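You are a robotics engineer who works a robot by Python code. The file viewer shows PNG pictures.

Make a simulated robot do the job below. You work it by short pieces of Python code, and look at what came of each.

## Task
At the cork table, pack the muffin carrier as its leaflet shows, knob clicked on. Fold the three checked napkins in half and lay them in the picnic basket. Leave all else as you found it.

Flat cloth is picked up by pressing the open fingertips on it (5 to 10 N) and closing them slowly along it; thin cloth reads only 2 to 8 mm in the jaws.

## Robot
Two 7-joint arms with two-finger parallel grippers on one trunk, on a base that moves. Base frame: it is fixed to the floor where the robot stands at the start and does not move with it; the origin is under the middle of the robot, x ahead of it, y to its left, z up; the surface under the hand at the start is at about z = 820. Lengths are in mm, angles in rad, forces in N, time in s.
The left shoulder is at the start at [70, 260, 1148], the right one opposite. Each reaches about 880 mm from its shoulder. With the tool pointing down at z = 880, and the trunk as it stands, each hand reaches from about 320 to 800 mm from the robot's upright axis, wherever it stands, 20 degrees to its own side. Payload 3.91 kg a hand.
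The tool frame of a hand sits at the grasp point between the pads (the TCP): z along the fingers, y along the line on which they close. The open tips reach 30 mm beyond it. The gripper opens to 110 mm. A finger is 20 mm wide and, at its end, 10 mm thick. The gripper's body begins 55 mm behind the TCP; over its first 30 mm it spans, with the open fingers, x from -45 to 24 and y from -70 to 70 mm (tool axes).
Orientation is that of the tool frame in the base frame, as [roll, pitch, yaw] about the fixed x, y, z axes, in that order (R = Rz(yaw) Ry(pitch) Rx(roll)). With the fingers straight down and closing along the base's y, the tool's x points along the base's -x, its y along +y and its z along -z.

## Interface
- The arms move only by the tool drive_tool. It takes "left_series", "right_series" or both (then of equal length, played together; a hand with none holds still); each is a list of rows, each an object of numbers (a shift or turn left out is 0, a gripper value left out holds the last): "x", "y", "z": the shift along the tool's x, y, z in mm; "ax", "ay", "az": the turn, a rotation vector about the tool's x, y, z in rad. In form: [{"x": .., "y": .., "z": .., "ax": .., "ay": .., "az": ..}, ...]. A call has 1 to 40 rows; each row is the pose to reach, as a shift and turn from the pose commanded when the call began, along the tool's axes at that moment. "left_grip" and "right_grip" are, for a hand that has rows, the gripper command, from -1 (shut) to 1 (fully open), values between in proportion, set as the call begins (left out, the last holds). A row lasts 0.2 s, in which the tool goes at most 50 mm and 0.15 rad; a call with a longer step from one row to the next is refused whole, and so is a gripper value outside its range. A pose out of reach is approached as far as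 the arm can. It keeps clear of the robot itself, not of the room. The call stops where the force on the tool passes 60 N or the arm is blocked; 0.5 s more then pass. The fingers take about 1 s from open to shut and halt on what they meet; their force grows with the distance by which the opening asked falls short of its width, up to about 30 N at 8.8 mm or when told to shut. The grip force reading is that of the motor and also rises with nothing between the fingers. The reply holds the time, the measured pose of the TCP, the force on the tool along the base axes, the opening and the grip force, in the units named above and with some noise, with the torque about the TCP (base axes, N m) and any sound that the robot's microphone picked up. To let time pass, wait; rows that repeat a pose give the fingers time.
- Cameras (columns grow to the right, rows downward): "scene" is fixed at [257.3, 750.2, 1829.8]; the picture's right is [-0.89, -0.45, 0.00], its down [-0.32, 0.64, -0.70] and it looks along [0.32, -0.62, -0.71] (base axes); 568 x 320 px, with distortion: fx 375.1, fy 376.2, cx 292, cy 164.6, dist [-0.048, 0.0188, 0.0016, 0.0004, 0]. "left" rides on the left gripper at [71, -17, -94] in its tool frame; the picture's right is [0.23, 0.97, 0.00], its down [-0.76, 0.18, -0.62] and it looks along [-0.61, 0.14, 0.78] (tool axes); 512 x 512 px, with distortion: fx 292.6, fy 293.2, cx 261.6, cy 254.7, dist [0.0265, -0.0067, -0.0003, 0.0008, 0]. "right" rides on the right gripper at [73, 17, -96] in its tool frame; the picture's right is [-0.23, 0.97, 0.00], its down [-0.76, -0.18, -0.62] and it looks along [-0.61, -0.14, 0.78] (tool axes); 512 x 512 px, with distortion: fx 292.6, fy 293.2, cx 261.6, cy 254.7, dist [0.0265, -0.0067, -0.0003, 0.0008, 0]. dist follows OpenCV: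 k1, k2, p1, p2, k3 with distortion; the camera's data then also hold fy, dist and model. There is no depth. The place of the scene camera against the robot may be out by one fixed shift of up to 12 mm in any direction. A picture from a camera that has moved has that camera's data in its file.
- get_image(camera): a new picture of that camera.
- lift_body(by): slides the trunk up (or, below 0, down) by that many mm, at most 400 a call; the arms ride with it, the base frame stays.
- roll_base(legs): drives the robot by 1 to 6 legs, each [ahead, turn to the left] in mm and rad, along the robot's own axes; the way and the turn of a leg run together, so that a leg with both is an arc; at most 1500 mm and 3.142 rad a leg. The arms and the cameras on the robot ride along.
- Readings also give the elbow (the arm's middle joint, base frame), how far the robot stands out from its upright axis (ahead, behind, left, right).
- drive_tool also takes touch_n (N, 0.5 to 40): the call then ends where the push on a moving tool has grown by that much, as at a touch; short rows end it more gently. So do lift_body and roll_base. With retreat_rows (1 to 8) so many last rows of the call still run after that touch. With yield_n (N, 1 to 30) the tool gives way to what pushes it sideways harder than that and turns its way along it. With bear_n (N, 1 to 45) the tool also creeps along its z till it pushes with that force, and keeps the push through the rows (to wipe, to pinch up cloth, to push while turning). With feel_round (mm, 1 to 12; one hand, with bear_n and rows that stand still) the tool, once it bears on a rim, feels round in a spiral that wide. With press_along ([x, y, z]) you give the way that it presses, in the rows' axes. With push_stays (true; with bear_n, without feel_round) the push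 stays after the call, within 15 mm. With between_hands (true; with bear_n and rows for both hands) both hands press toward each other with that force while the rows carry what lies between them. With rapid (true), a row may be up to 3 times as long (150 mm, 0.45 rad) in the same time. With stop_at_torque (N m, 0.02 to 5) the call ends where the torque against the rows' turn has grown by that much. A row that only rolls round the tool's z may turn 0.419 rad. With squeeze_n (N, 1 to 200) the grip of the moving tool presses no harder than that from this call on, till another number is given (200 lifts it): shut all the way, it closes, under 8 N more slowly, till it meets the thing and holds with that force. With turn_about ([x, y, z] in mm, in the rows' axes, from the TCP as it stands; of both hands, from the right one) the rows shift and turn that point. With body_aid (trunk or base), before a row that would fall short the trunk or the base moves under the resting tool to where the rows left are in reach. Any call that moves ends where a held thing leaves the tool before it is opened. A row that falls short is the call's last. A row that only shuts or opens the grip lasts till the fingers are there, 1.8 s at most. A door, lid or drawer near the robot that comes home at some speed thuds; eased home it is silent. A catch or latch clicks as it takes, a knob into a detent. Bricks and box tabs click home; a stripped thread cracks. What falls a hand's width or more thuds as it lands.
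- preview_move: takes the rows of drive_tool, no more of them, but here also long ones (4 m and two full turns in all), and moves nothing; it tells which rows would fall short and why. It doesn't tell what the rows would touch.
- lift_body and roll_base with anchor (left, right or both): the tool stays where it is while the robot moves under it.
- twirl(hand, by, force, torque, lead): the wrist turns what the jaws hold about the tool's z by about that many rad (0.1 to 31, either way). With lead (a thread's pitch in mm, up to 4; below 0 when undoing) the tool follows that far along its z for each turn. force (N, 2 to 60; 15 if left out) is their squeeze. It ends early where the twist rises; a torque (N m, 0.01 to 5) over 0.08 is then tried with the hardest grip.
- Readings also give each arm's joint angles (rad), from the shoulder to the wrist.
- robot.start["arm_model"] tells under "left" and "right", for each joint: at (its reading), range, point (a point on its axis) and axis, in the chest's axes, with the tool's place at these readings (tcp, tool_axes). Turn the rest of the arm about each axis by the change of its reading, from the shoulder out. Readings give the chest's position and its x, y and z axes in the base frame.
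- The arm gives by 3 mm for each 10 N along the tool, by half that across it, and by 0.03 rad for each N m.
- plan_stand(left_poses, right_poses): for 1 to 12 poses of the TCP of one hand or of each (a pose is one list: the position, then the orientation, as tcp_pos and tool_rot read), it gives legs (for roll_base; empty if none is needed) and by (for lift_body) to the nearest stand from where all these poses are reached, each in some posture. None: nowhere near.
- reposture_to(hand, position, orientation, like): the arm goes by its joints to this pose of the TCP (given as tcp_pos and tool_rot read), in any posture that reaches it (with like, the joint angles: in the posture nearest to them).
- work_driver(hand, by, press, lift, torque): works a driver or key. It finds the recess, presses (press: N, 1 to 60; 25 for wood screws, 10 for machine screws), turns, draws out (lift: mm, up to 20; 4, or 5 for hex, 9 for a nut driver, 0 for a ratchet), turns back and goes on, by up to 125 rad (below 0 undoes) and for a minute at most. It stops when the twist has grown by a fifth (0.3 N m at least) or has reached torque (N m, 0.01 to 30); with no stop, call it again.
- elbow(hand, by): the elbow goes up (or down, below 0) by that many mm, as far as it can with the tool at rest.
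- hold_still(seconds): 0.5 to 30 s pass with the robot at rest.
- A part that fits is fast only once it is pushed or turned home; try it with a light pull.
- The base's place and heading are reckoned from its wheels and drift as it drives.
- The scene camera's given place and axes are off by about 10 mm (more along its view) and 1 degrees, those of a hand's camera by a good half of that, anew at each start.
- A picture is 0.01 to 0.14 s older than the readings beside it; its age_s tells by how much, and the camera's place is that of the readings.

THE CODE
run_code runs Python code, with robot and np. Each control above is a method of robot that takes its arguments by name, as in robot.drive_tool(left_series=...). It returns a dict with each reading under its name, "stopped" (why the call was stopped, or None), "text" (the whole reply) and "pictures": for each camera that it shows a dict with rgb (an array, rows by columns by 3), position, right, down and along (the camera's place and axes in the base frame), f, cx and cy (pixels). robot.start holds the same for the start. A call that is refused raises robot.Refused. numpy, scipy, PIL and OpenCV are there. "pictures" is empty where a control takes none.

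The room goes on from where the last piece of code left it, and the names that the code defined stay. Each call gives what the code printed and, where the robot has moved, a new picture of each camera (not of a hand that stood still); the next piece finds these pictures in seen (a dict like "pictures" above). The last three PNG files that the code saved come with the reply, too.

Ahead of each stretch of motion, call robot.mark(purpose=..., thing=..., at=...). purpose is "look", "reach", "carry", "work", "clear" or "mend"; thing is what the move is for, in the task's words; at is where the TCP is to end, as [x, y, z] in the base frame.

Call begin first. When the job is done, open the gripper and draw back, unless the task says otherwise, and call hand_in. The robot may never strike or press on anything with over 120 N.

Request:
begin()

```text
The code runs in /workdir/runs/start0.
t: 0.0
left_tcp_pos: [492.5, 398.6, 1126.9]
left_tool_rot: [-3.14, 0.0, -3.136]
left_ft_force: [0.0, 0.0, 0.0]
left_torque: [0.0, 0.0, 0.0]
left_grip_width: 109.8
left_grasp_force: 0.0
left_joint angles: [-0.569, 2.468, 0.695, 1.707, -1.351, 0.698, 2.346]
left_elbow: [256.0, 481.0, 1395.0]
right_tcp_pos: [437.9, -130.9, 1018.8]
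right_tool_rot: [-3.142, 0.0, 3.142]
right_ft_force: [0.0, 0.0, 0.0]
right_torque: [0.0, 0.0, 0.0]
right_grip_width: 109.8
right_grasp_force: 0.0
right_joint angles: [2.468, 0.161, -2.391, 2.114, -0.625, 0.489, -2.899]
right_elbow: [323.0, -300.0, 1429.0]
trunk travel left (down, up): [-658.0, 282.0]
robot x, y, heading: [0.1, -0.3, -0.005]
stands out: [550.0, 280.0, 560.0, 380.0]
chest position: [0.2, 0.1, 1148.3]
chest axes: [[1.0, -0.0001, -0.0002], [0.0001, 1.0, -0.0001], [0.0002, 0.0001, 1.0]]
at 0 s; pictures: scene, right, left
```

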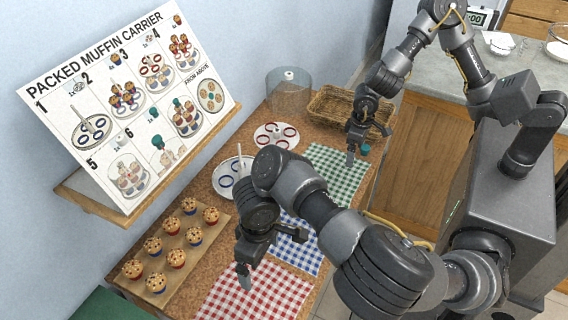

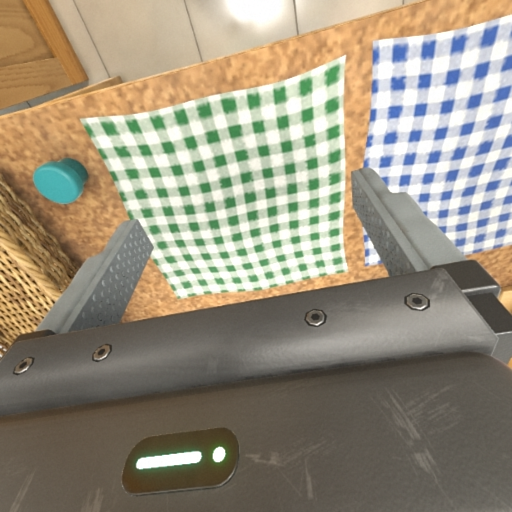

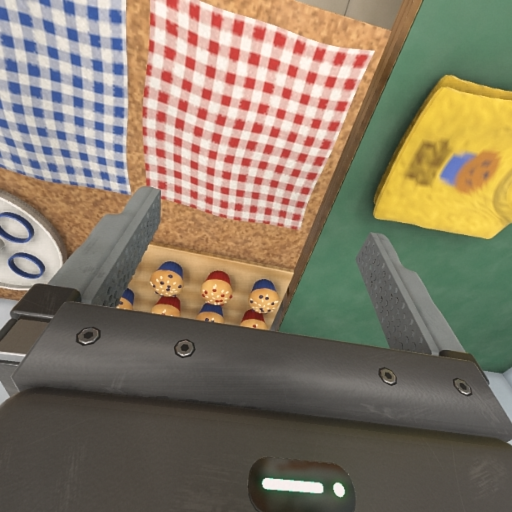

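```python
import cv2, numpy as np
from PIL import Image
print(robot.start.keys())
for k,v in robot.start.items():
    if k not in ('pictures',): print(k, v)
P=robot.start['pictures']
for c in P:
    print(c,{k:v for k,v in P[c].items() if k!='rgb'})
im=P['scene']['rgb']
Image.fromarray(im).resize((568*3,320*3),Image.LANCZOS).save('s.png')
Image.fromarray(im[0:230,0:250]).resize((250*5,230*5),Image.LANCZOS).save('s2.png')
```

```text
dict_keys(['stopped', 'text', 't', 'left_tcp_pos', 'left_tool_rot', 'left_ft_force', 'left_torque', 'left_grip_width', 'left_grasp_force', 'left_joint angles', 'left_elbow', 'right_tcp_pos', 'right_tool_rot', 'right_ft_force', 'right_torque', 'right_grip_width', 'right_grasp_force', 'right_joint angles', 'right_elbow', 'trunk travel left (down, up)', 'robot x, y, heading', 'stands out', 'chest position', 'chest axes', 'pictures', 'arm_model'])
stopped None
text t: 0.0
left_tcp_pos: [492.5, 398.6, 1126.9]
left_tool_rot: [-3.14, 0.0, -3.136]
left_ft_force: [0.0, 0.0, 0.0]
left_torque: [0.0, 0.0, 0.0]
left_grip_width: 109.8
left_grasp_force: 0.0
left_joint angles: [-0.569, 2.468, 0.695, 1.707, -1.351, 0.698, 2.346]
left_elbow: [256.0, 481.0, 1395.0]
right_tcp_pos: [437.9, -130.9, 1018.8]
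right_tool_rot: [-3.142, 0.0, 3.142]
right_ft_force: [0.0, 0.0, 0.0]
right_torque: [0.0, 0.0, 0.0]
right_grip_width: 109.8
right_grasp_force: 0.0
right_joint angles: [2.468, 0.161, -2.391, 2.114, -0.625, 0.489, -2.899]
right_elbow: [323.0, -300.0, 1429.0]
trunk travel left (down, up): [-658.0, 282.0]
robot x, y, heading: [0.1, -0.3, -0.005]
stands out: [550.0, 280.0, 560.0, 380.0]
chest position: [0.2, 0.1, 1148.3]
chest axes: [[1.0, -0.0001, -0.0002], [0.0001, 1.0, -0.0001], [0.0002, 0.0001, 1.0]]
t 0.0
left_tcp_pos [492.5, 398.6, 1126.9]
left_tool_rot [-3.14, 0.0, -3.136]
left_ft_force [0.0, 0.0, 0.0]
left_torque [0.0, 0.0, 0.0]
left_grip_width 109.8
left_grasp_force 0.0
left_joint angles [-0.569, 2.468, 0.695, 1.707, -1.351, 0.698, 2.346]
left_elbow [256.0, 481.0, 1395.0]
right_tcp_pos [437.9, -130.9, 1018.8]
right_tool_rot [-3.142, 0.0, 3.142]
right_ft_force [0.0, 0.0, 0.0]
right_torque [0.0, 0.0, 0.0]
right_grip_width 109.8
right_grasp_force 0.0
right_joint angles [2.468, 0.161, -2.391, 2.114, -0.625, 0.489, -2.899]
right_elbow [323.0, -300.0, 1429.0]
trunk travel left (down, up) [-658.0, 282.0]
robot x, y, heading [0.1, -0.3, -0.005]
stands out [550.0, 280.0, 560.0, 380.0]
chest position [0.2, 0.1, 1148.3]
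chest axes [[1.0, -0.0001, -0.0002], [0.0001, 1.0, -0.0001], [0.0002, 0.0001, 1.0]]
arm_model {'left': {'at': [-0.5688, 2.46842, 0.69412, 1.70676, -1.35141, 0.69848, 2.34642], 'range': [[-1.15192, 2.96706], [-0.40143, 2.56563], [-2.56563, 2.56563], [0.03491, 2.51327], [-1.46608, 1.46608], [-2.00713, 2.00713], [-3.00197, 3.00197]], 'point': [[69.8, 187.7, 0.1], [69.8, 260.0, 0.1], [117.6, 330.8, 74.9], [255.9, 480.4, 247.0], [457.5, 362.8, 228.3], [492.2, 398.5, 168.9], [492.2, 398.5, 113.9]], 'axis': [[0.0, -1.0, -0.0001], [0.8427, 0.0001, -0.5384], [-0.421, -0.6234, -0.6589], [0.281, 0.6011, -0.7482], [-0.534, -0.5498, -0.6423], [-0.7172, 0.6969, -0.0003], [0.0004, 0.0009, 1.0]], 'slides': [False, False, False, False, False, False, False], 'tcp': [492.1, 398.4, -21.1], 'tool_axes': [[-1.0, -0.0046, 0.0004], [-0.0046, 1.0, -0.0009], [-0.0004, -0.0009, -1.0]]}, 'right': {'at': [2.46842, 0.16005, -2.39023, 2.11359, -0.62396, 0.48904, -2.89899], 'range': [[-1.15192, 2.96706], [-0.40143, 2.56563], [-2.56563, 2.56563], [0.03491, 2.51327], [-1.46608, 1.46608], [-2.00713, 2.00713], [-3.00197, 3.00197]], 'point': [[69.8, -187.9, 0.1], [69.8, -260.3, 0.1], [139.7, -278.4, 87.7], [322.5, -299.7, 280.7], [402.4, -140.1, 129.1], [437.7, -131.3, 60.7], [437.7, -131.3, 5.7]], 'axis': [[0.0, -1.0, -0.0001], [0.7819, 0.0001, -0.6234], [0.6154, -0.1595, 0.7719], [-0.4611, 0.7214, 0.5167], [0.8571, 0.2115, 0.4697], [-0.2401, 0.9707, 0.0011], [-0.0003, 0.001, -1.0]], 'slides': [False, False, False, False, False, False, False], 'tcp': [437.6, -131.1, -129.3], 'tool_axes': [[-1.0, 0.0002, 0.0003], [0.0002, 1.0, 0.001], [-0.0003, 0.001, -1.0]]}}
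scene {'position': array([ 257.3,  750.2, 1829.8]), 'right': array([-0.8916, -0.4528,  0.    ]), 'down': array([-0.3237,  0.6373, -0.6993]), 'along': array([ 0.3166, -0.6235, -0.7148]), 'f': 375.1, 'cx': 292.0, 'cy': 164.6, 'fy': 376.2, 'dist': array([-0.048 ,  0.0188,  0.0016,  0.0004,  0.    ]), 'model': 'radial', 'age_s': 0.088}
right {'position': array([ 364.6, -113.3, 1114.7]), 'right': array([0.2262, 0.9741, 0.0011]), 'down': array([ 0.762 , -0.1777,  0.6227]), 'along': array([ 0.6068, -0.14  , -0.7825]), 'f': 292.6, 'cx': 261.6, 'cy': 254.7, 'fy': 293.2, 'dist': array([ 0.0265, -0.0067, -0.0003,  0.0008,  0.    ]), 'model': 'radial', 'age_s': 0.046}
left {'position': array([ 421.5,  380.7, 1222. ]), 'right': array([-2.330e-01,  9.725e-01, -9.000e-04]), 'down': array([0.7608, 0.1829, 0.6226]), 'along': array([ 0.6057,  0.1444, -0.7826]), 'f': 292.6, 'cx': 261.6, 'cy': 254.7, 'fy': 293.2, 'dist': array([ 0.0265, -0.0067, -0.0003,  0.0008,  0.    ]), 'model': 'radial', 'age_s': 0.04}
at 0 s; pictures: s.png, s2.png
```

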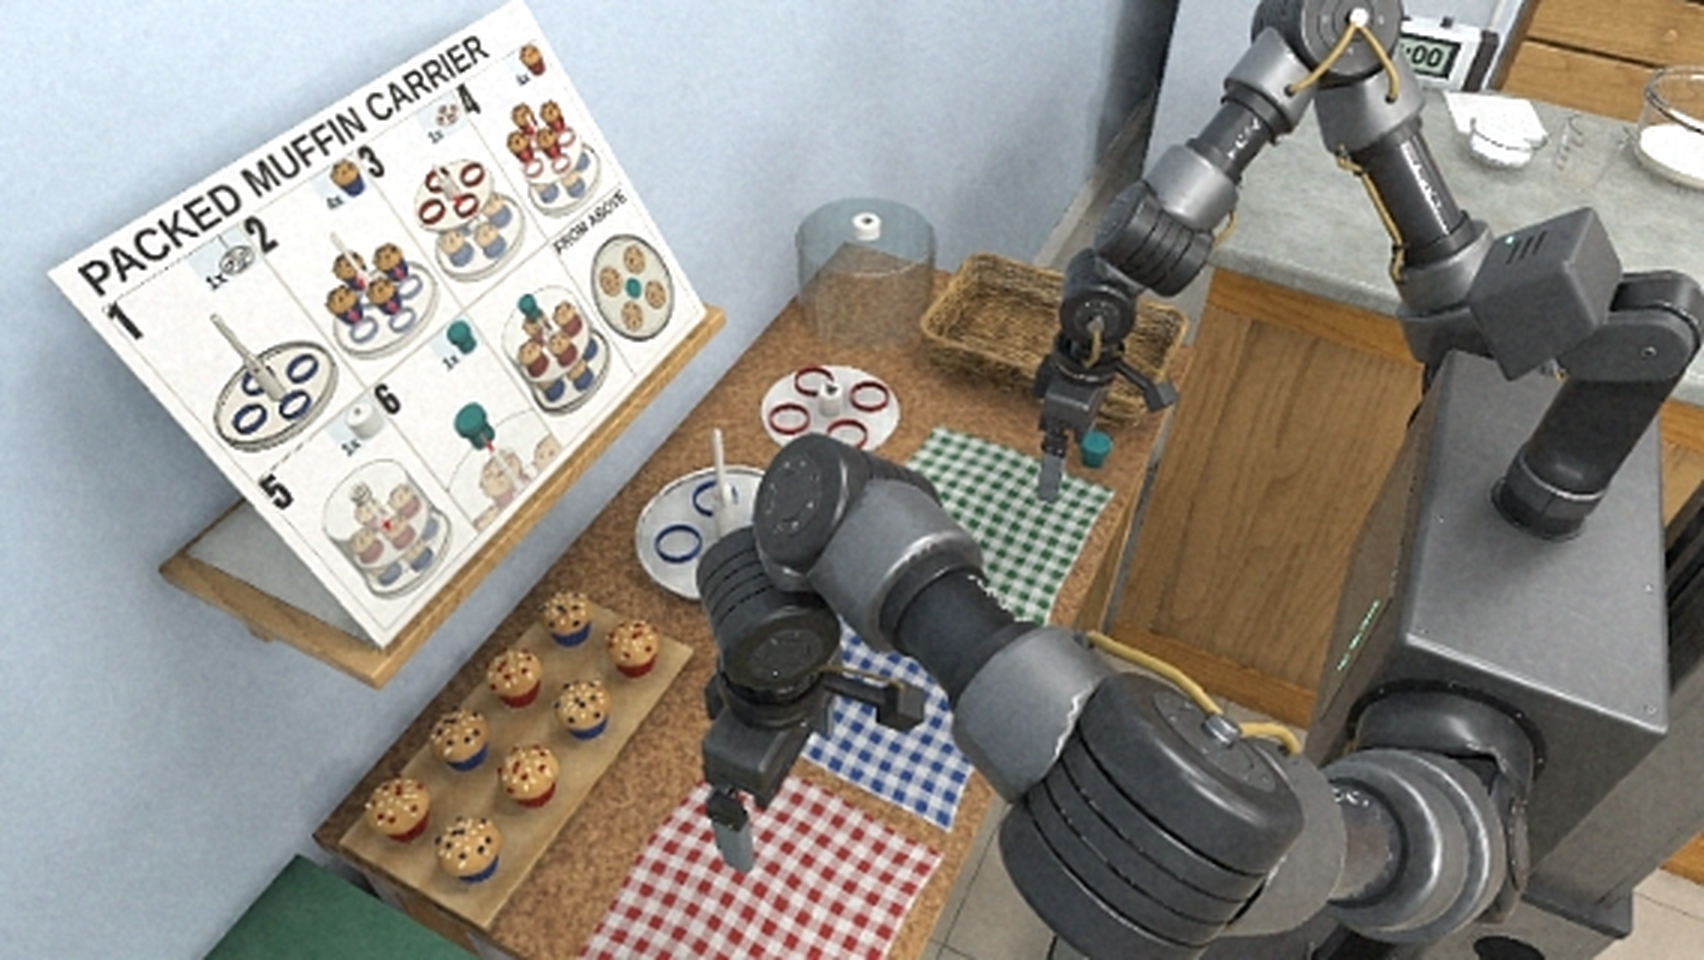

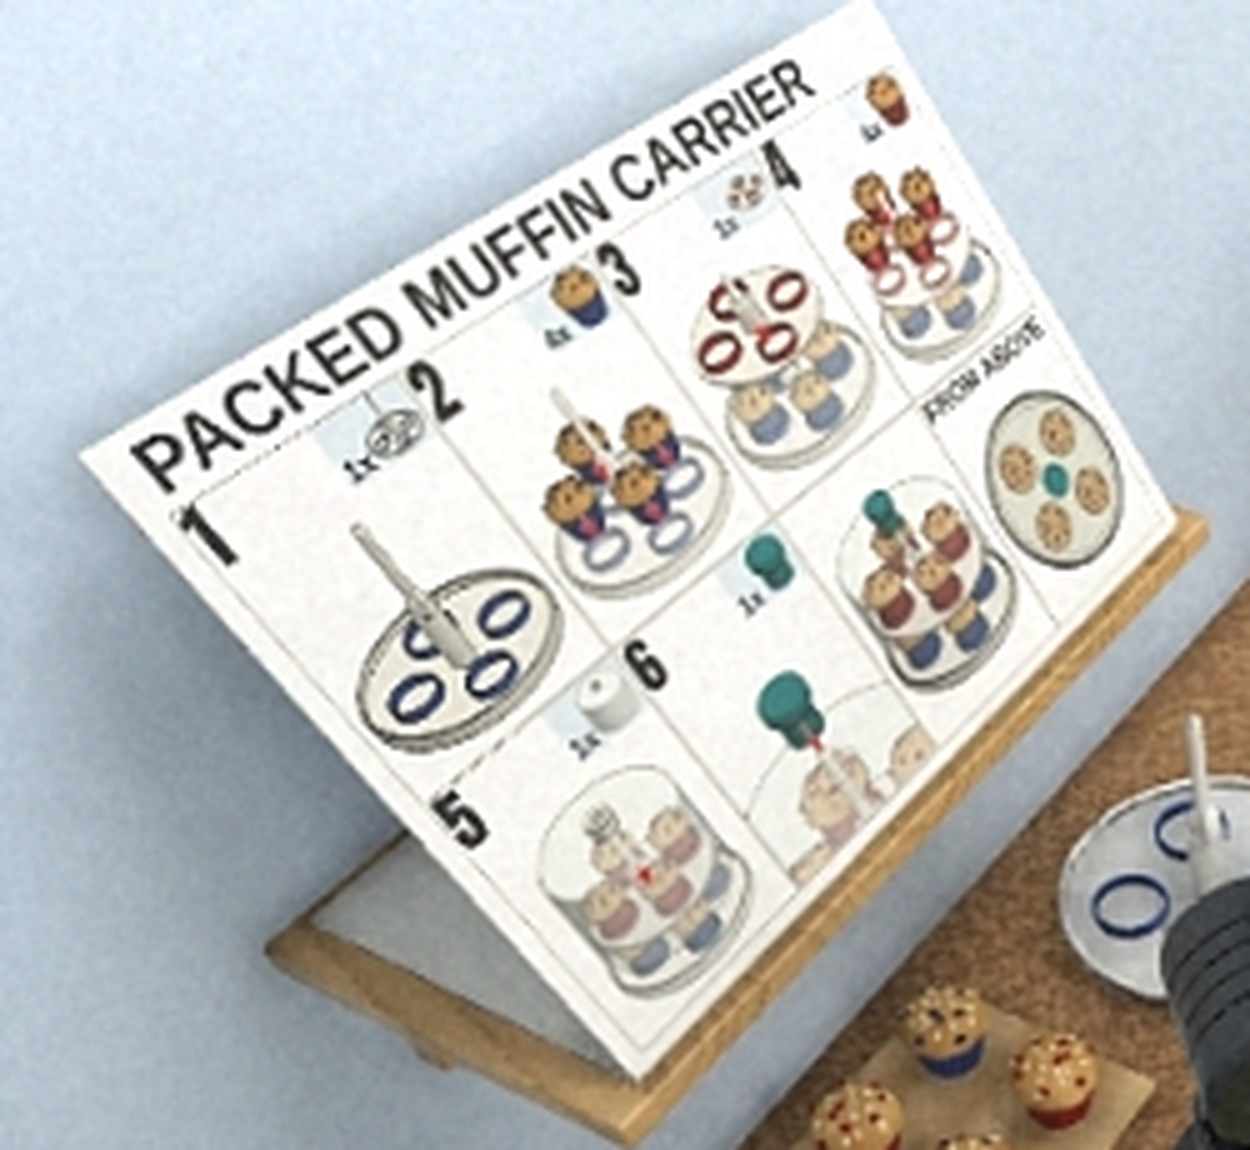

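```python
from scipy.spatial.transform import Rotation as Rot
def camK(c):
    return np.array([[c['f'],0,c['cx']],[0,c['fy'],c['cy']],[0,0,1.]])
def camR(c): return np.array([c['right'],c['down'],c['along']],float)
def ray(c,uv):
    p=cv2.undistortPoints(np.array([[uv]],float),camK(c),np.array(c['dist'],float))[0,0]
    d=camR(c).T@np.array([p[0],p[1],1.]); return d/np.linalg.norm(d)
def onz(c,uv,z):
    d=ray(c,uv); o=np.array(c['position'],float); return o+d*(z-o[2])/d[2]
def proj(c,X):
    X=np.atleast_2d(np.array(X,float)); q=(X-np.array(c['position']))@camR(c).T
    uv,_=cv2.projectPoints(q,np.zeros(3),np.zeros(3),camK(c),np.array(c['dist'],float))
    return uv[:,0,:].squeeze()
def tri(obs):
    A=np.zeros((3,3));b=np.zeros(3)
    for c,uv in obs:
        d=ray(c,uv);M=np.eye(3)-np.outer(d,d);A+=M;b+=M@np.array(c['position'])
    X=np.linalg.solve(A,b)
    return X,[np.round(proj(c,X)-np.array(uv),1) for c,uv in obs]
def getpic(cam,n=1):
    ims=[]
    for i in range(n):
        r=robot.get_image(camera=cam)
        c=r['pictures'][cam] if 'pictures' in r else r
        ims.append(c['rgb'].astype(float))
    c=dict(c); c['rgb']=np.mean(ims,0).round().astype(np.uint8); return c
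def crop(c,x0,y0,x1,y1,s,name,grid=None,pts=None):
    im=c['rgb'] if isinstance(c,dict) else c
    o=cv2.resize(np.ascontiguousarray(im[y0:y1,x0:x1]),None,fx=s,fy=s,interpolation=cv2.INTER_CUBIC)
    if grid:
        for x in range((x0//grid+1)*grid,x1,grid):
            X=int((x-x0+.5)*s); cv2.line(o,(X,0),(X,8),(255,255,0),1); cv2.putText(o,str(x),(X-12,22),0,0.45,(255,255,0),1)
        for y in range((y0//grid+1)*grid,y1,grid):
            Y=int((y-y0+.5)*s); cv2.line(o,(0,Y),(8,Y),(255,255,0),1); cv2.putText(o,str(y),(10,Y+4),0,0.45,(255,255,0),1)
    if pts is not None:
        for p in np.atleast_2d(pts):
            cv2.circle(o,(int(round((p[0]-x0+.5)*s-.5)),int(round((p[1]-y0+.5)*s-.5))),1,(0,255,0),-1)
    Image.fromarray(o).save(name)
    return o
def ortho(c,x0,x1,y0,y1,z,s=2,name=None):
    # top view: up = +x, left=+y
    xs=np.arange(x1,x0,-1/s); ys=np.arange(y1,y0,-1/s)
    XX,YY=np.meshgrid(xs,ys,indexing='ij')
    uv=proj(c,np.c_[XX.ravel(),YY.ravel(),np.full(XX.size,z)]).reshape(XX.shape+(2,)).astype(np.float32)
    o=cv2.remap(c['rgb'],uv[...,0],uv[...,1],cv2.INTER_CUBIC)
    for x in range(int(np.ceil(x0/50))*50,int(x1),50):
        Y=int((x1-x)*s); cv2.putText(o,str(x),(2,Y+4),0,0.45,(255,255,0),1)
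        for y in range(int(np.ceil(y0/50))*50,int(y1),50):
            X=int((y1-y)*s); cv2.drawMarker(o,(X,Y),(255,255,0),0,6,1)
    for y in range(int(np.ceil(y0/50))*50,int(y1),50):
        X=int((y1-y)*s); cv2.putText(o,str(y),(X-14,12),0,0.45,(255,255,0),1)
    if name: Image.fromarray(o).save(name)
    return o
S0=getpic('scene',8); L0=getpic('left',3); R0=getpic('right',3)
ortho(S0,250,950,-650,550,820,1.4,'o1.png')
crop(S0,190,50,410,230,7,'c1.png',10)
crop(S0,90,140,290,320,7,'c2.png',10)
```

```text
at 0 s; pictures: o1.png, c1.png, c2.png
```

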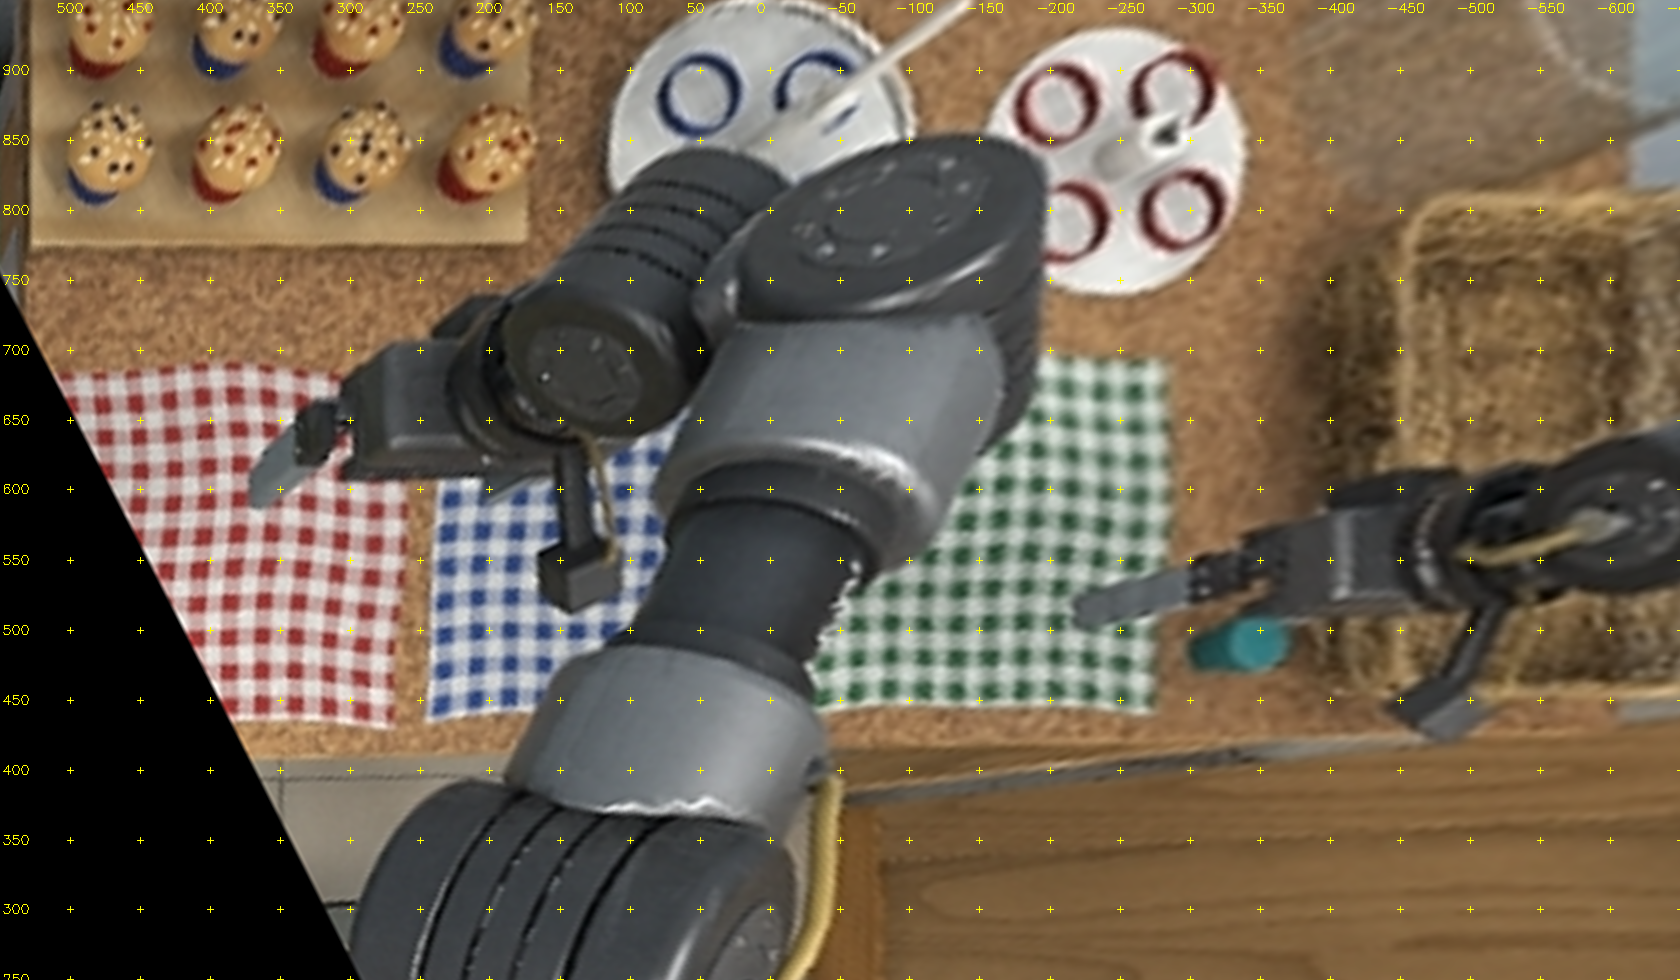

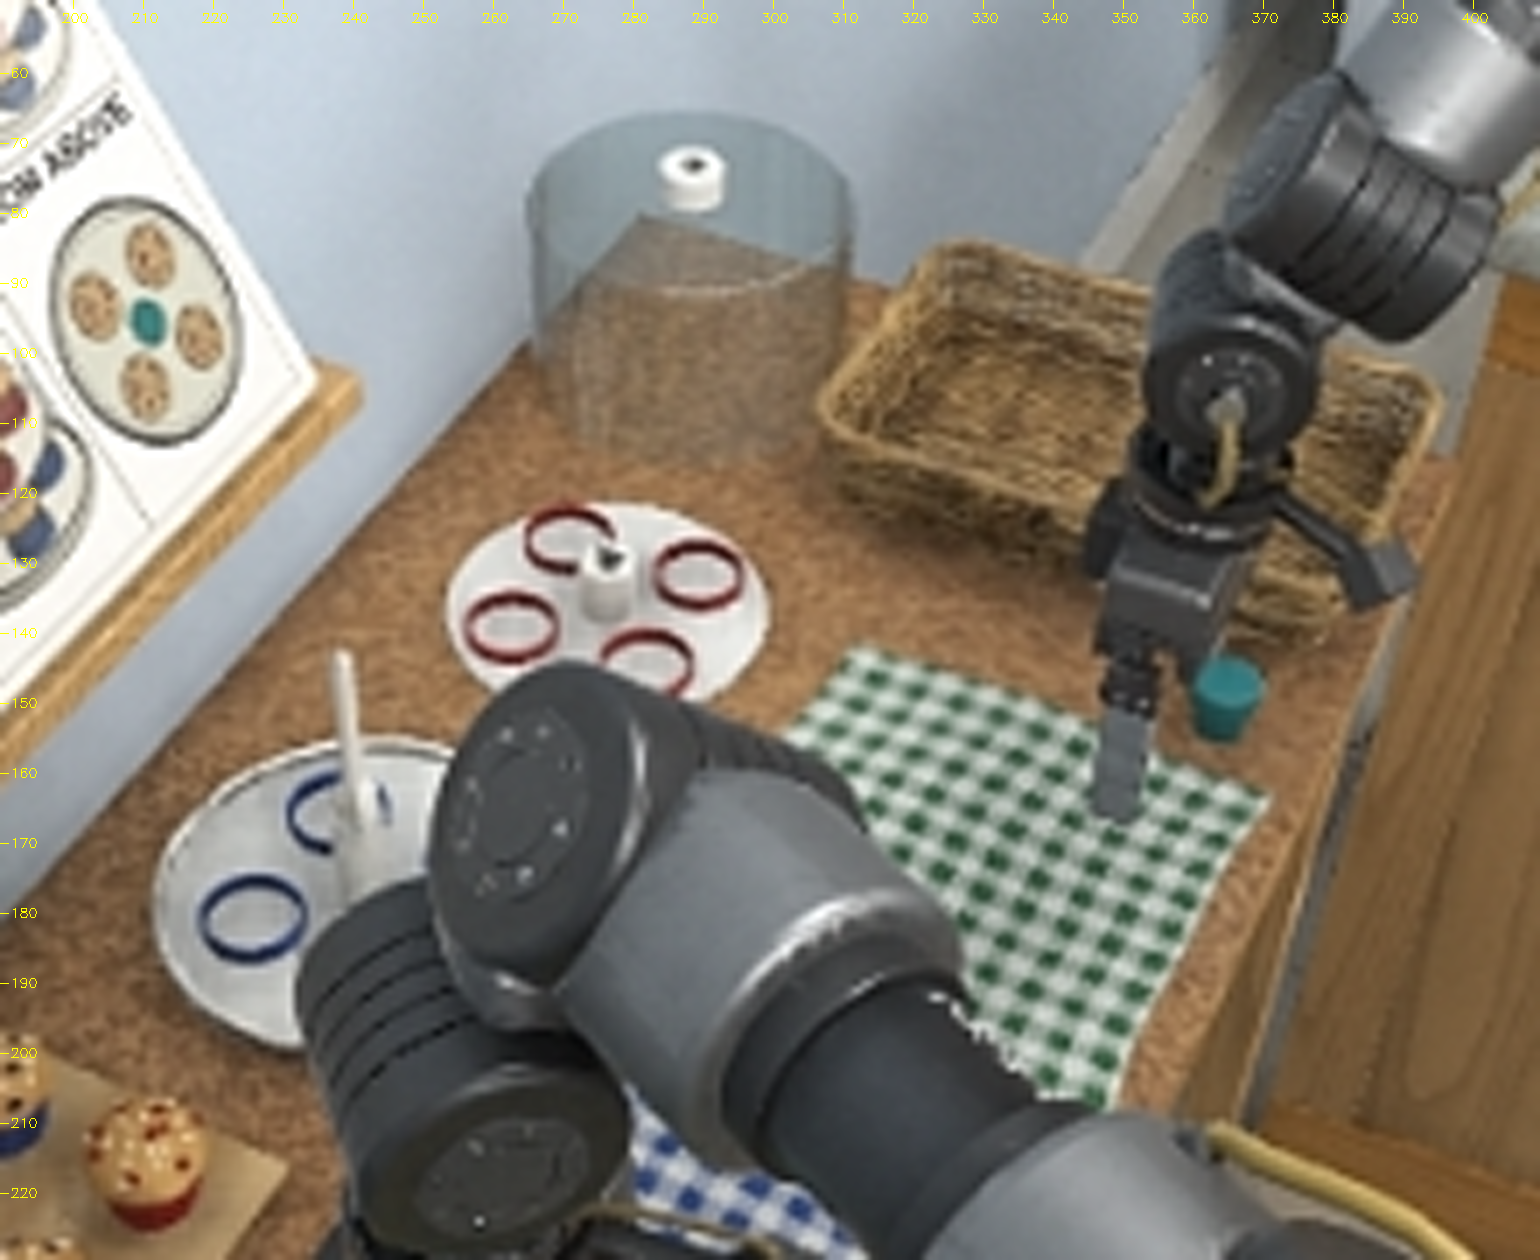

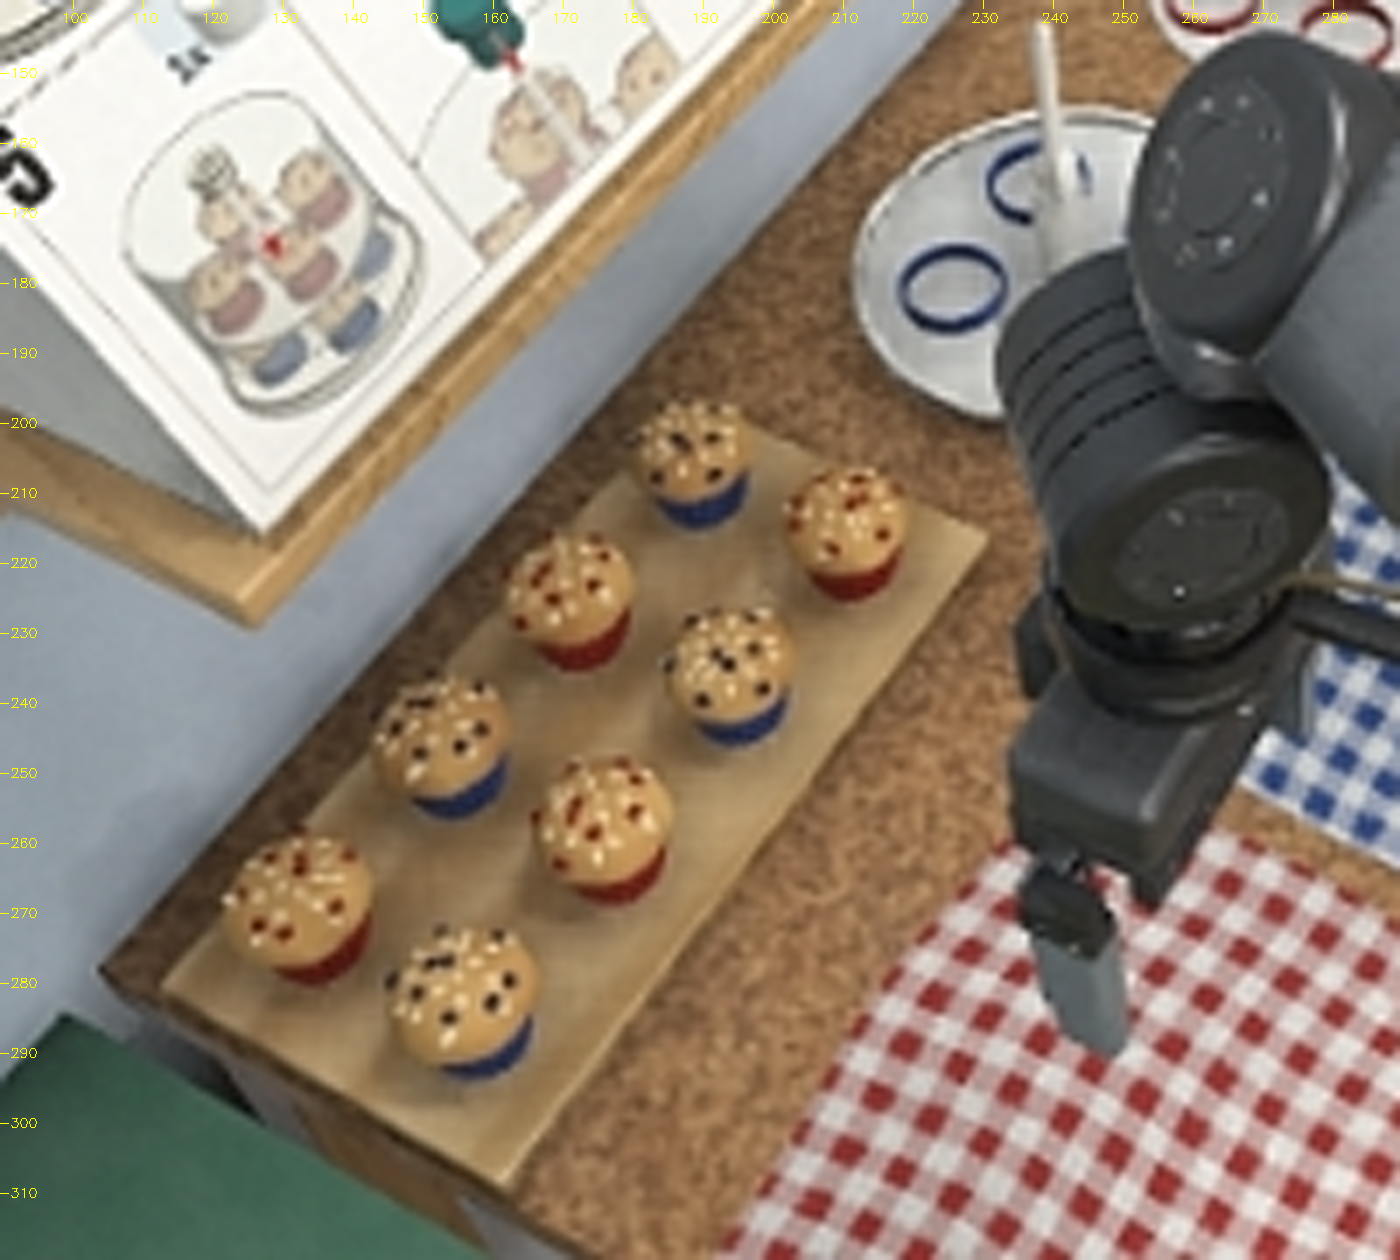

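```python
ortho(L0,300,1050,-100,750,820,1.6,'o1.png')
ortho(R0,300,900,-600,250,820,1.6,'o2.png')
ortho(S0,250,1100,-750,650,820,1.1,'o3.png')
```

```text
at 0 s; pictures: o1.png, o2.png, o3.png
```

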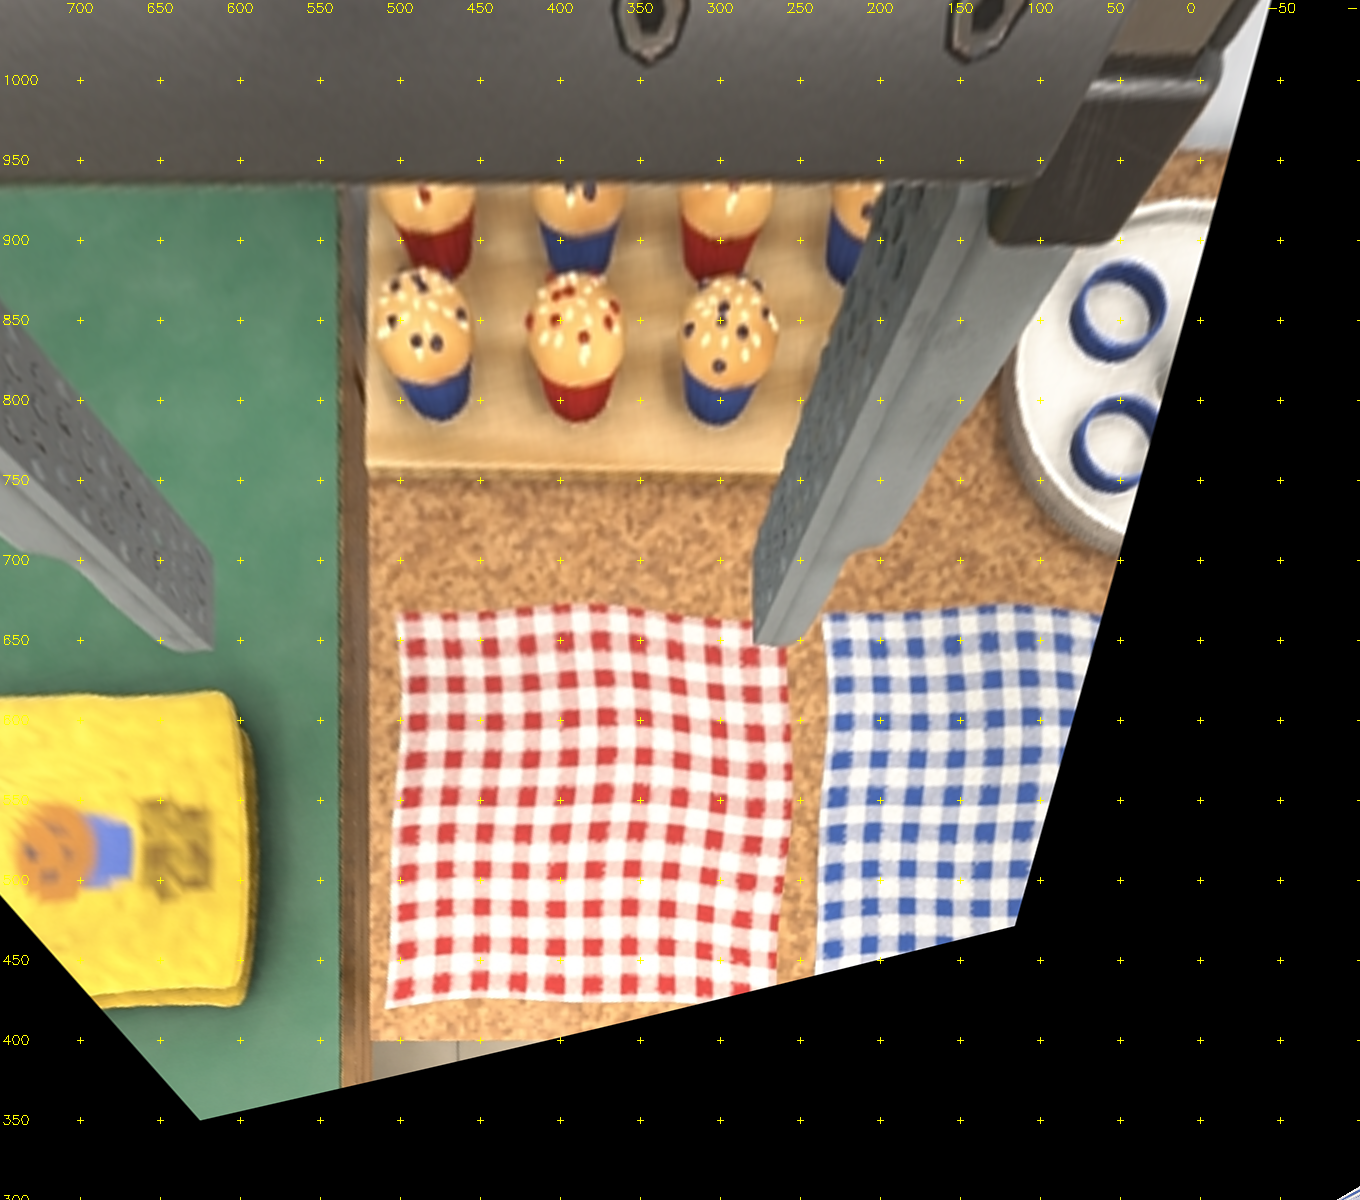

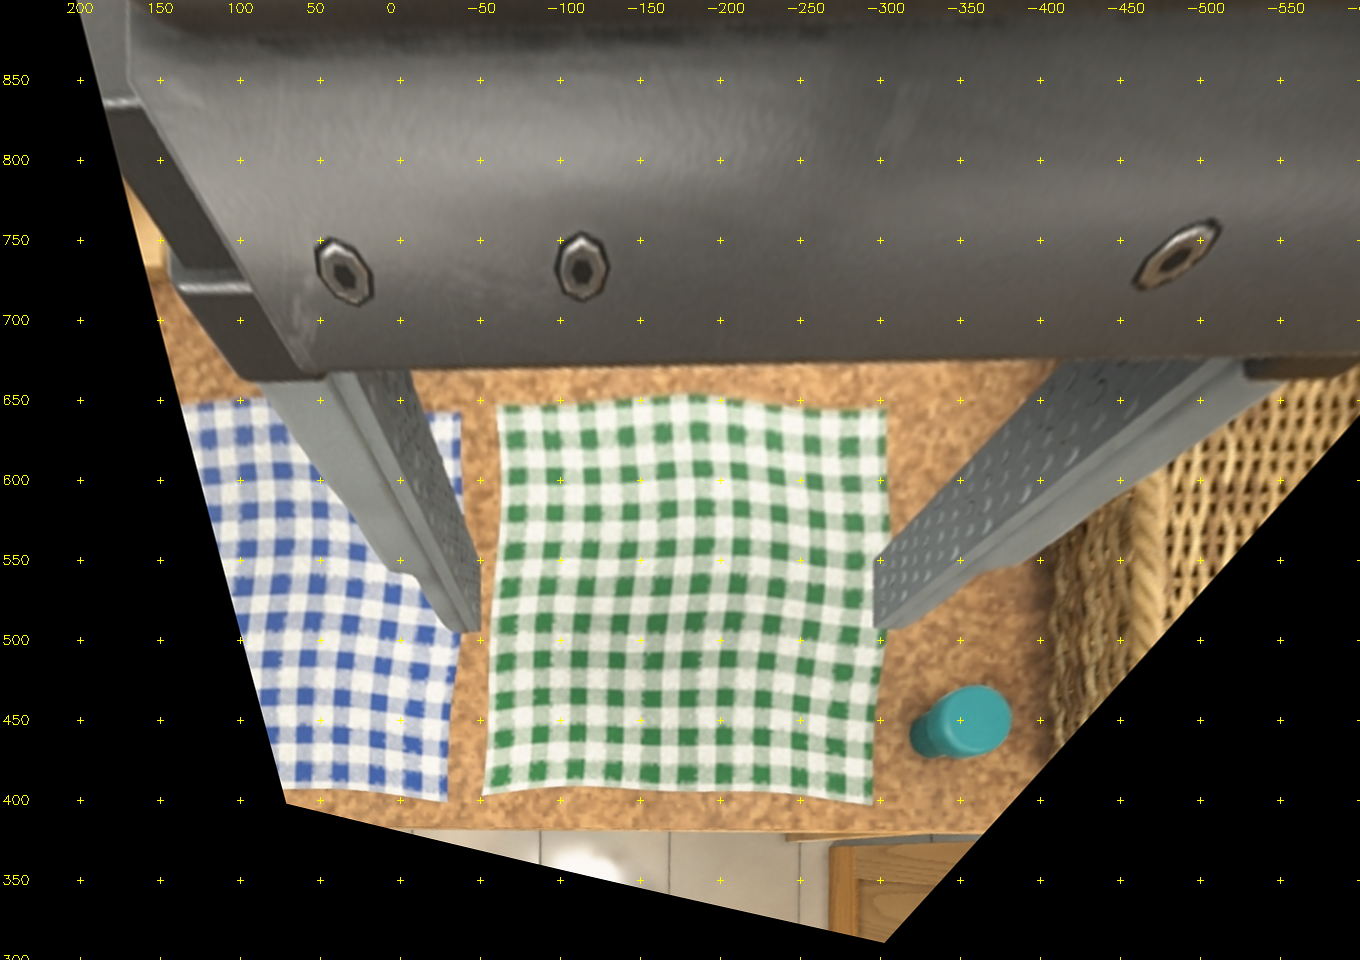

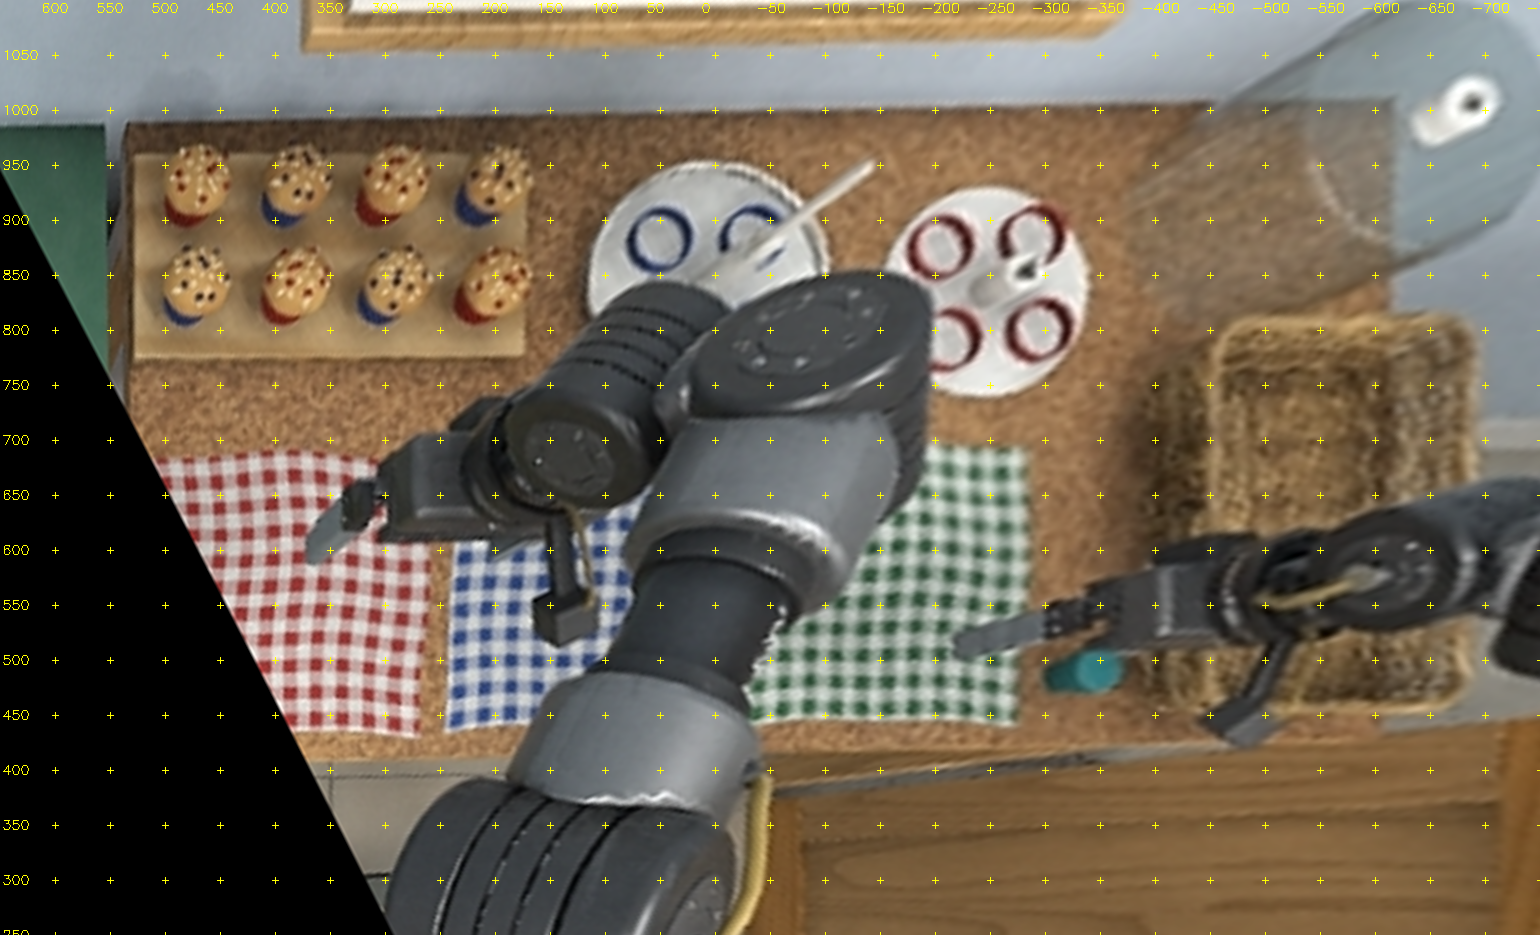

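```python
def Rm(rpy): return Rot.from_euler('xyz',rpy).as_matrix()
st=robot.start
def toolpts(r,h,pts): return np.array(r[h+'_tcp_pos'])+np.array(pts,float)@Rm(r[h+'_tool_rot']).T
tips=[[sx*10,sy*y,30] for sx in(1,-1) for sy in (1,-1) for y in (55,65)]
crop(L0,0,150,512,400,3,'c1.png',20,proj(L0,toolpts(st,'left',tips)))
crop(R0,0,130,512,380,3,'c2.png',20,proj(R0,toolpts(st,'right',tips)))
crop(S0,200,100,400,320,5,'c3.png',10,np.r_[proj(S0,toolpts(st,'left',tips)),proj(S0,toolpts(st,'right',tips))])
print(proj(L0,toolpts(st,'left',tips)),proj(R0,toolpts(st,'right',tips)))
r=robot.get_image(camera='left'); print({k:v for k,v in r.items() if k!='pictures'})
```

```text
[[376.56370805 217.25037001]
 [395.15410855 221.13553973]
 [147.35201116 168.25264265]
 [123.51940414 163.04710603]
 [359.03315336 248.67802435]
 [376.30202203 252.01644249]
 [147.84637666 207.41906226]
 [126.12112905 203.1311077 ]] [[374.86152111 172.16977523]
 [398.37850677 167.081152  ]
 [148.81539819 220.16442486]
 [130.49995245 223.9760112 ]
 [374.41591658 210.47212774]
 [395.88260833 206.27103654]
 [165.88157962 250.95949036]
 [148.84744494 254.23936457]]
{'stopped': None, 'text': 'taken', 'taken': ''}
at 0 s; pictures: c1.png, c2.png, c3.png
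```

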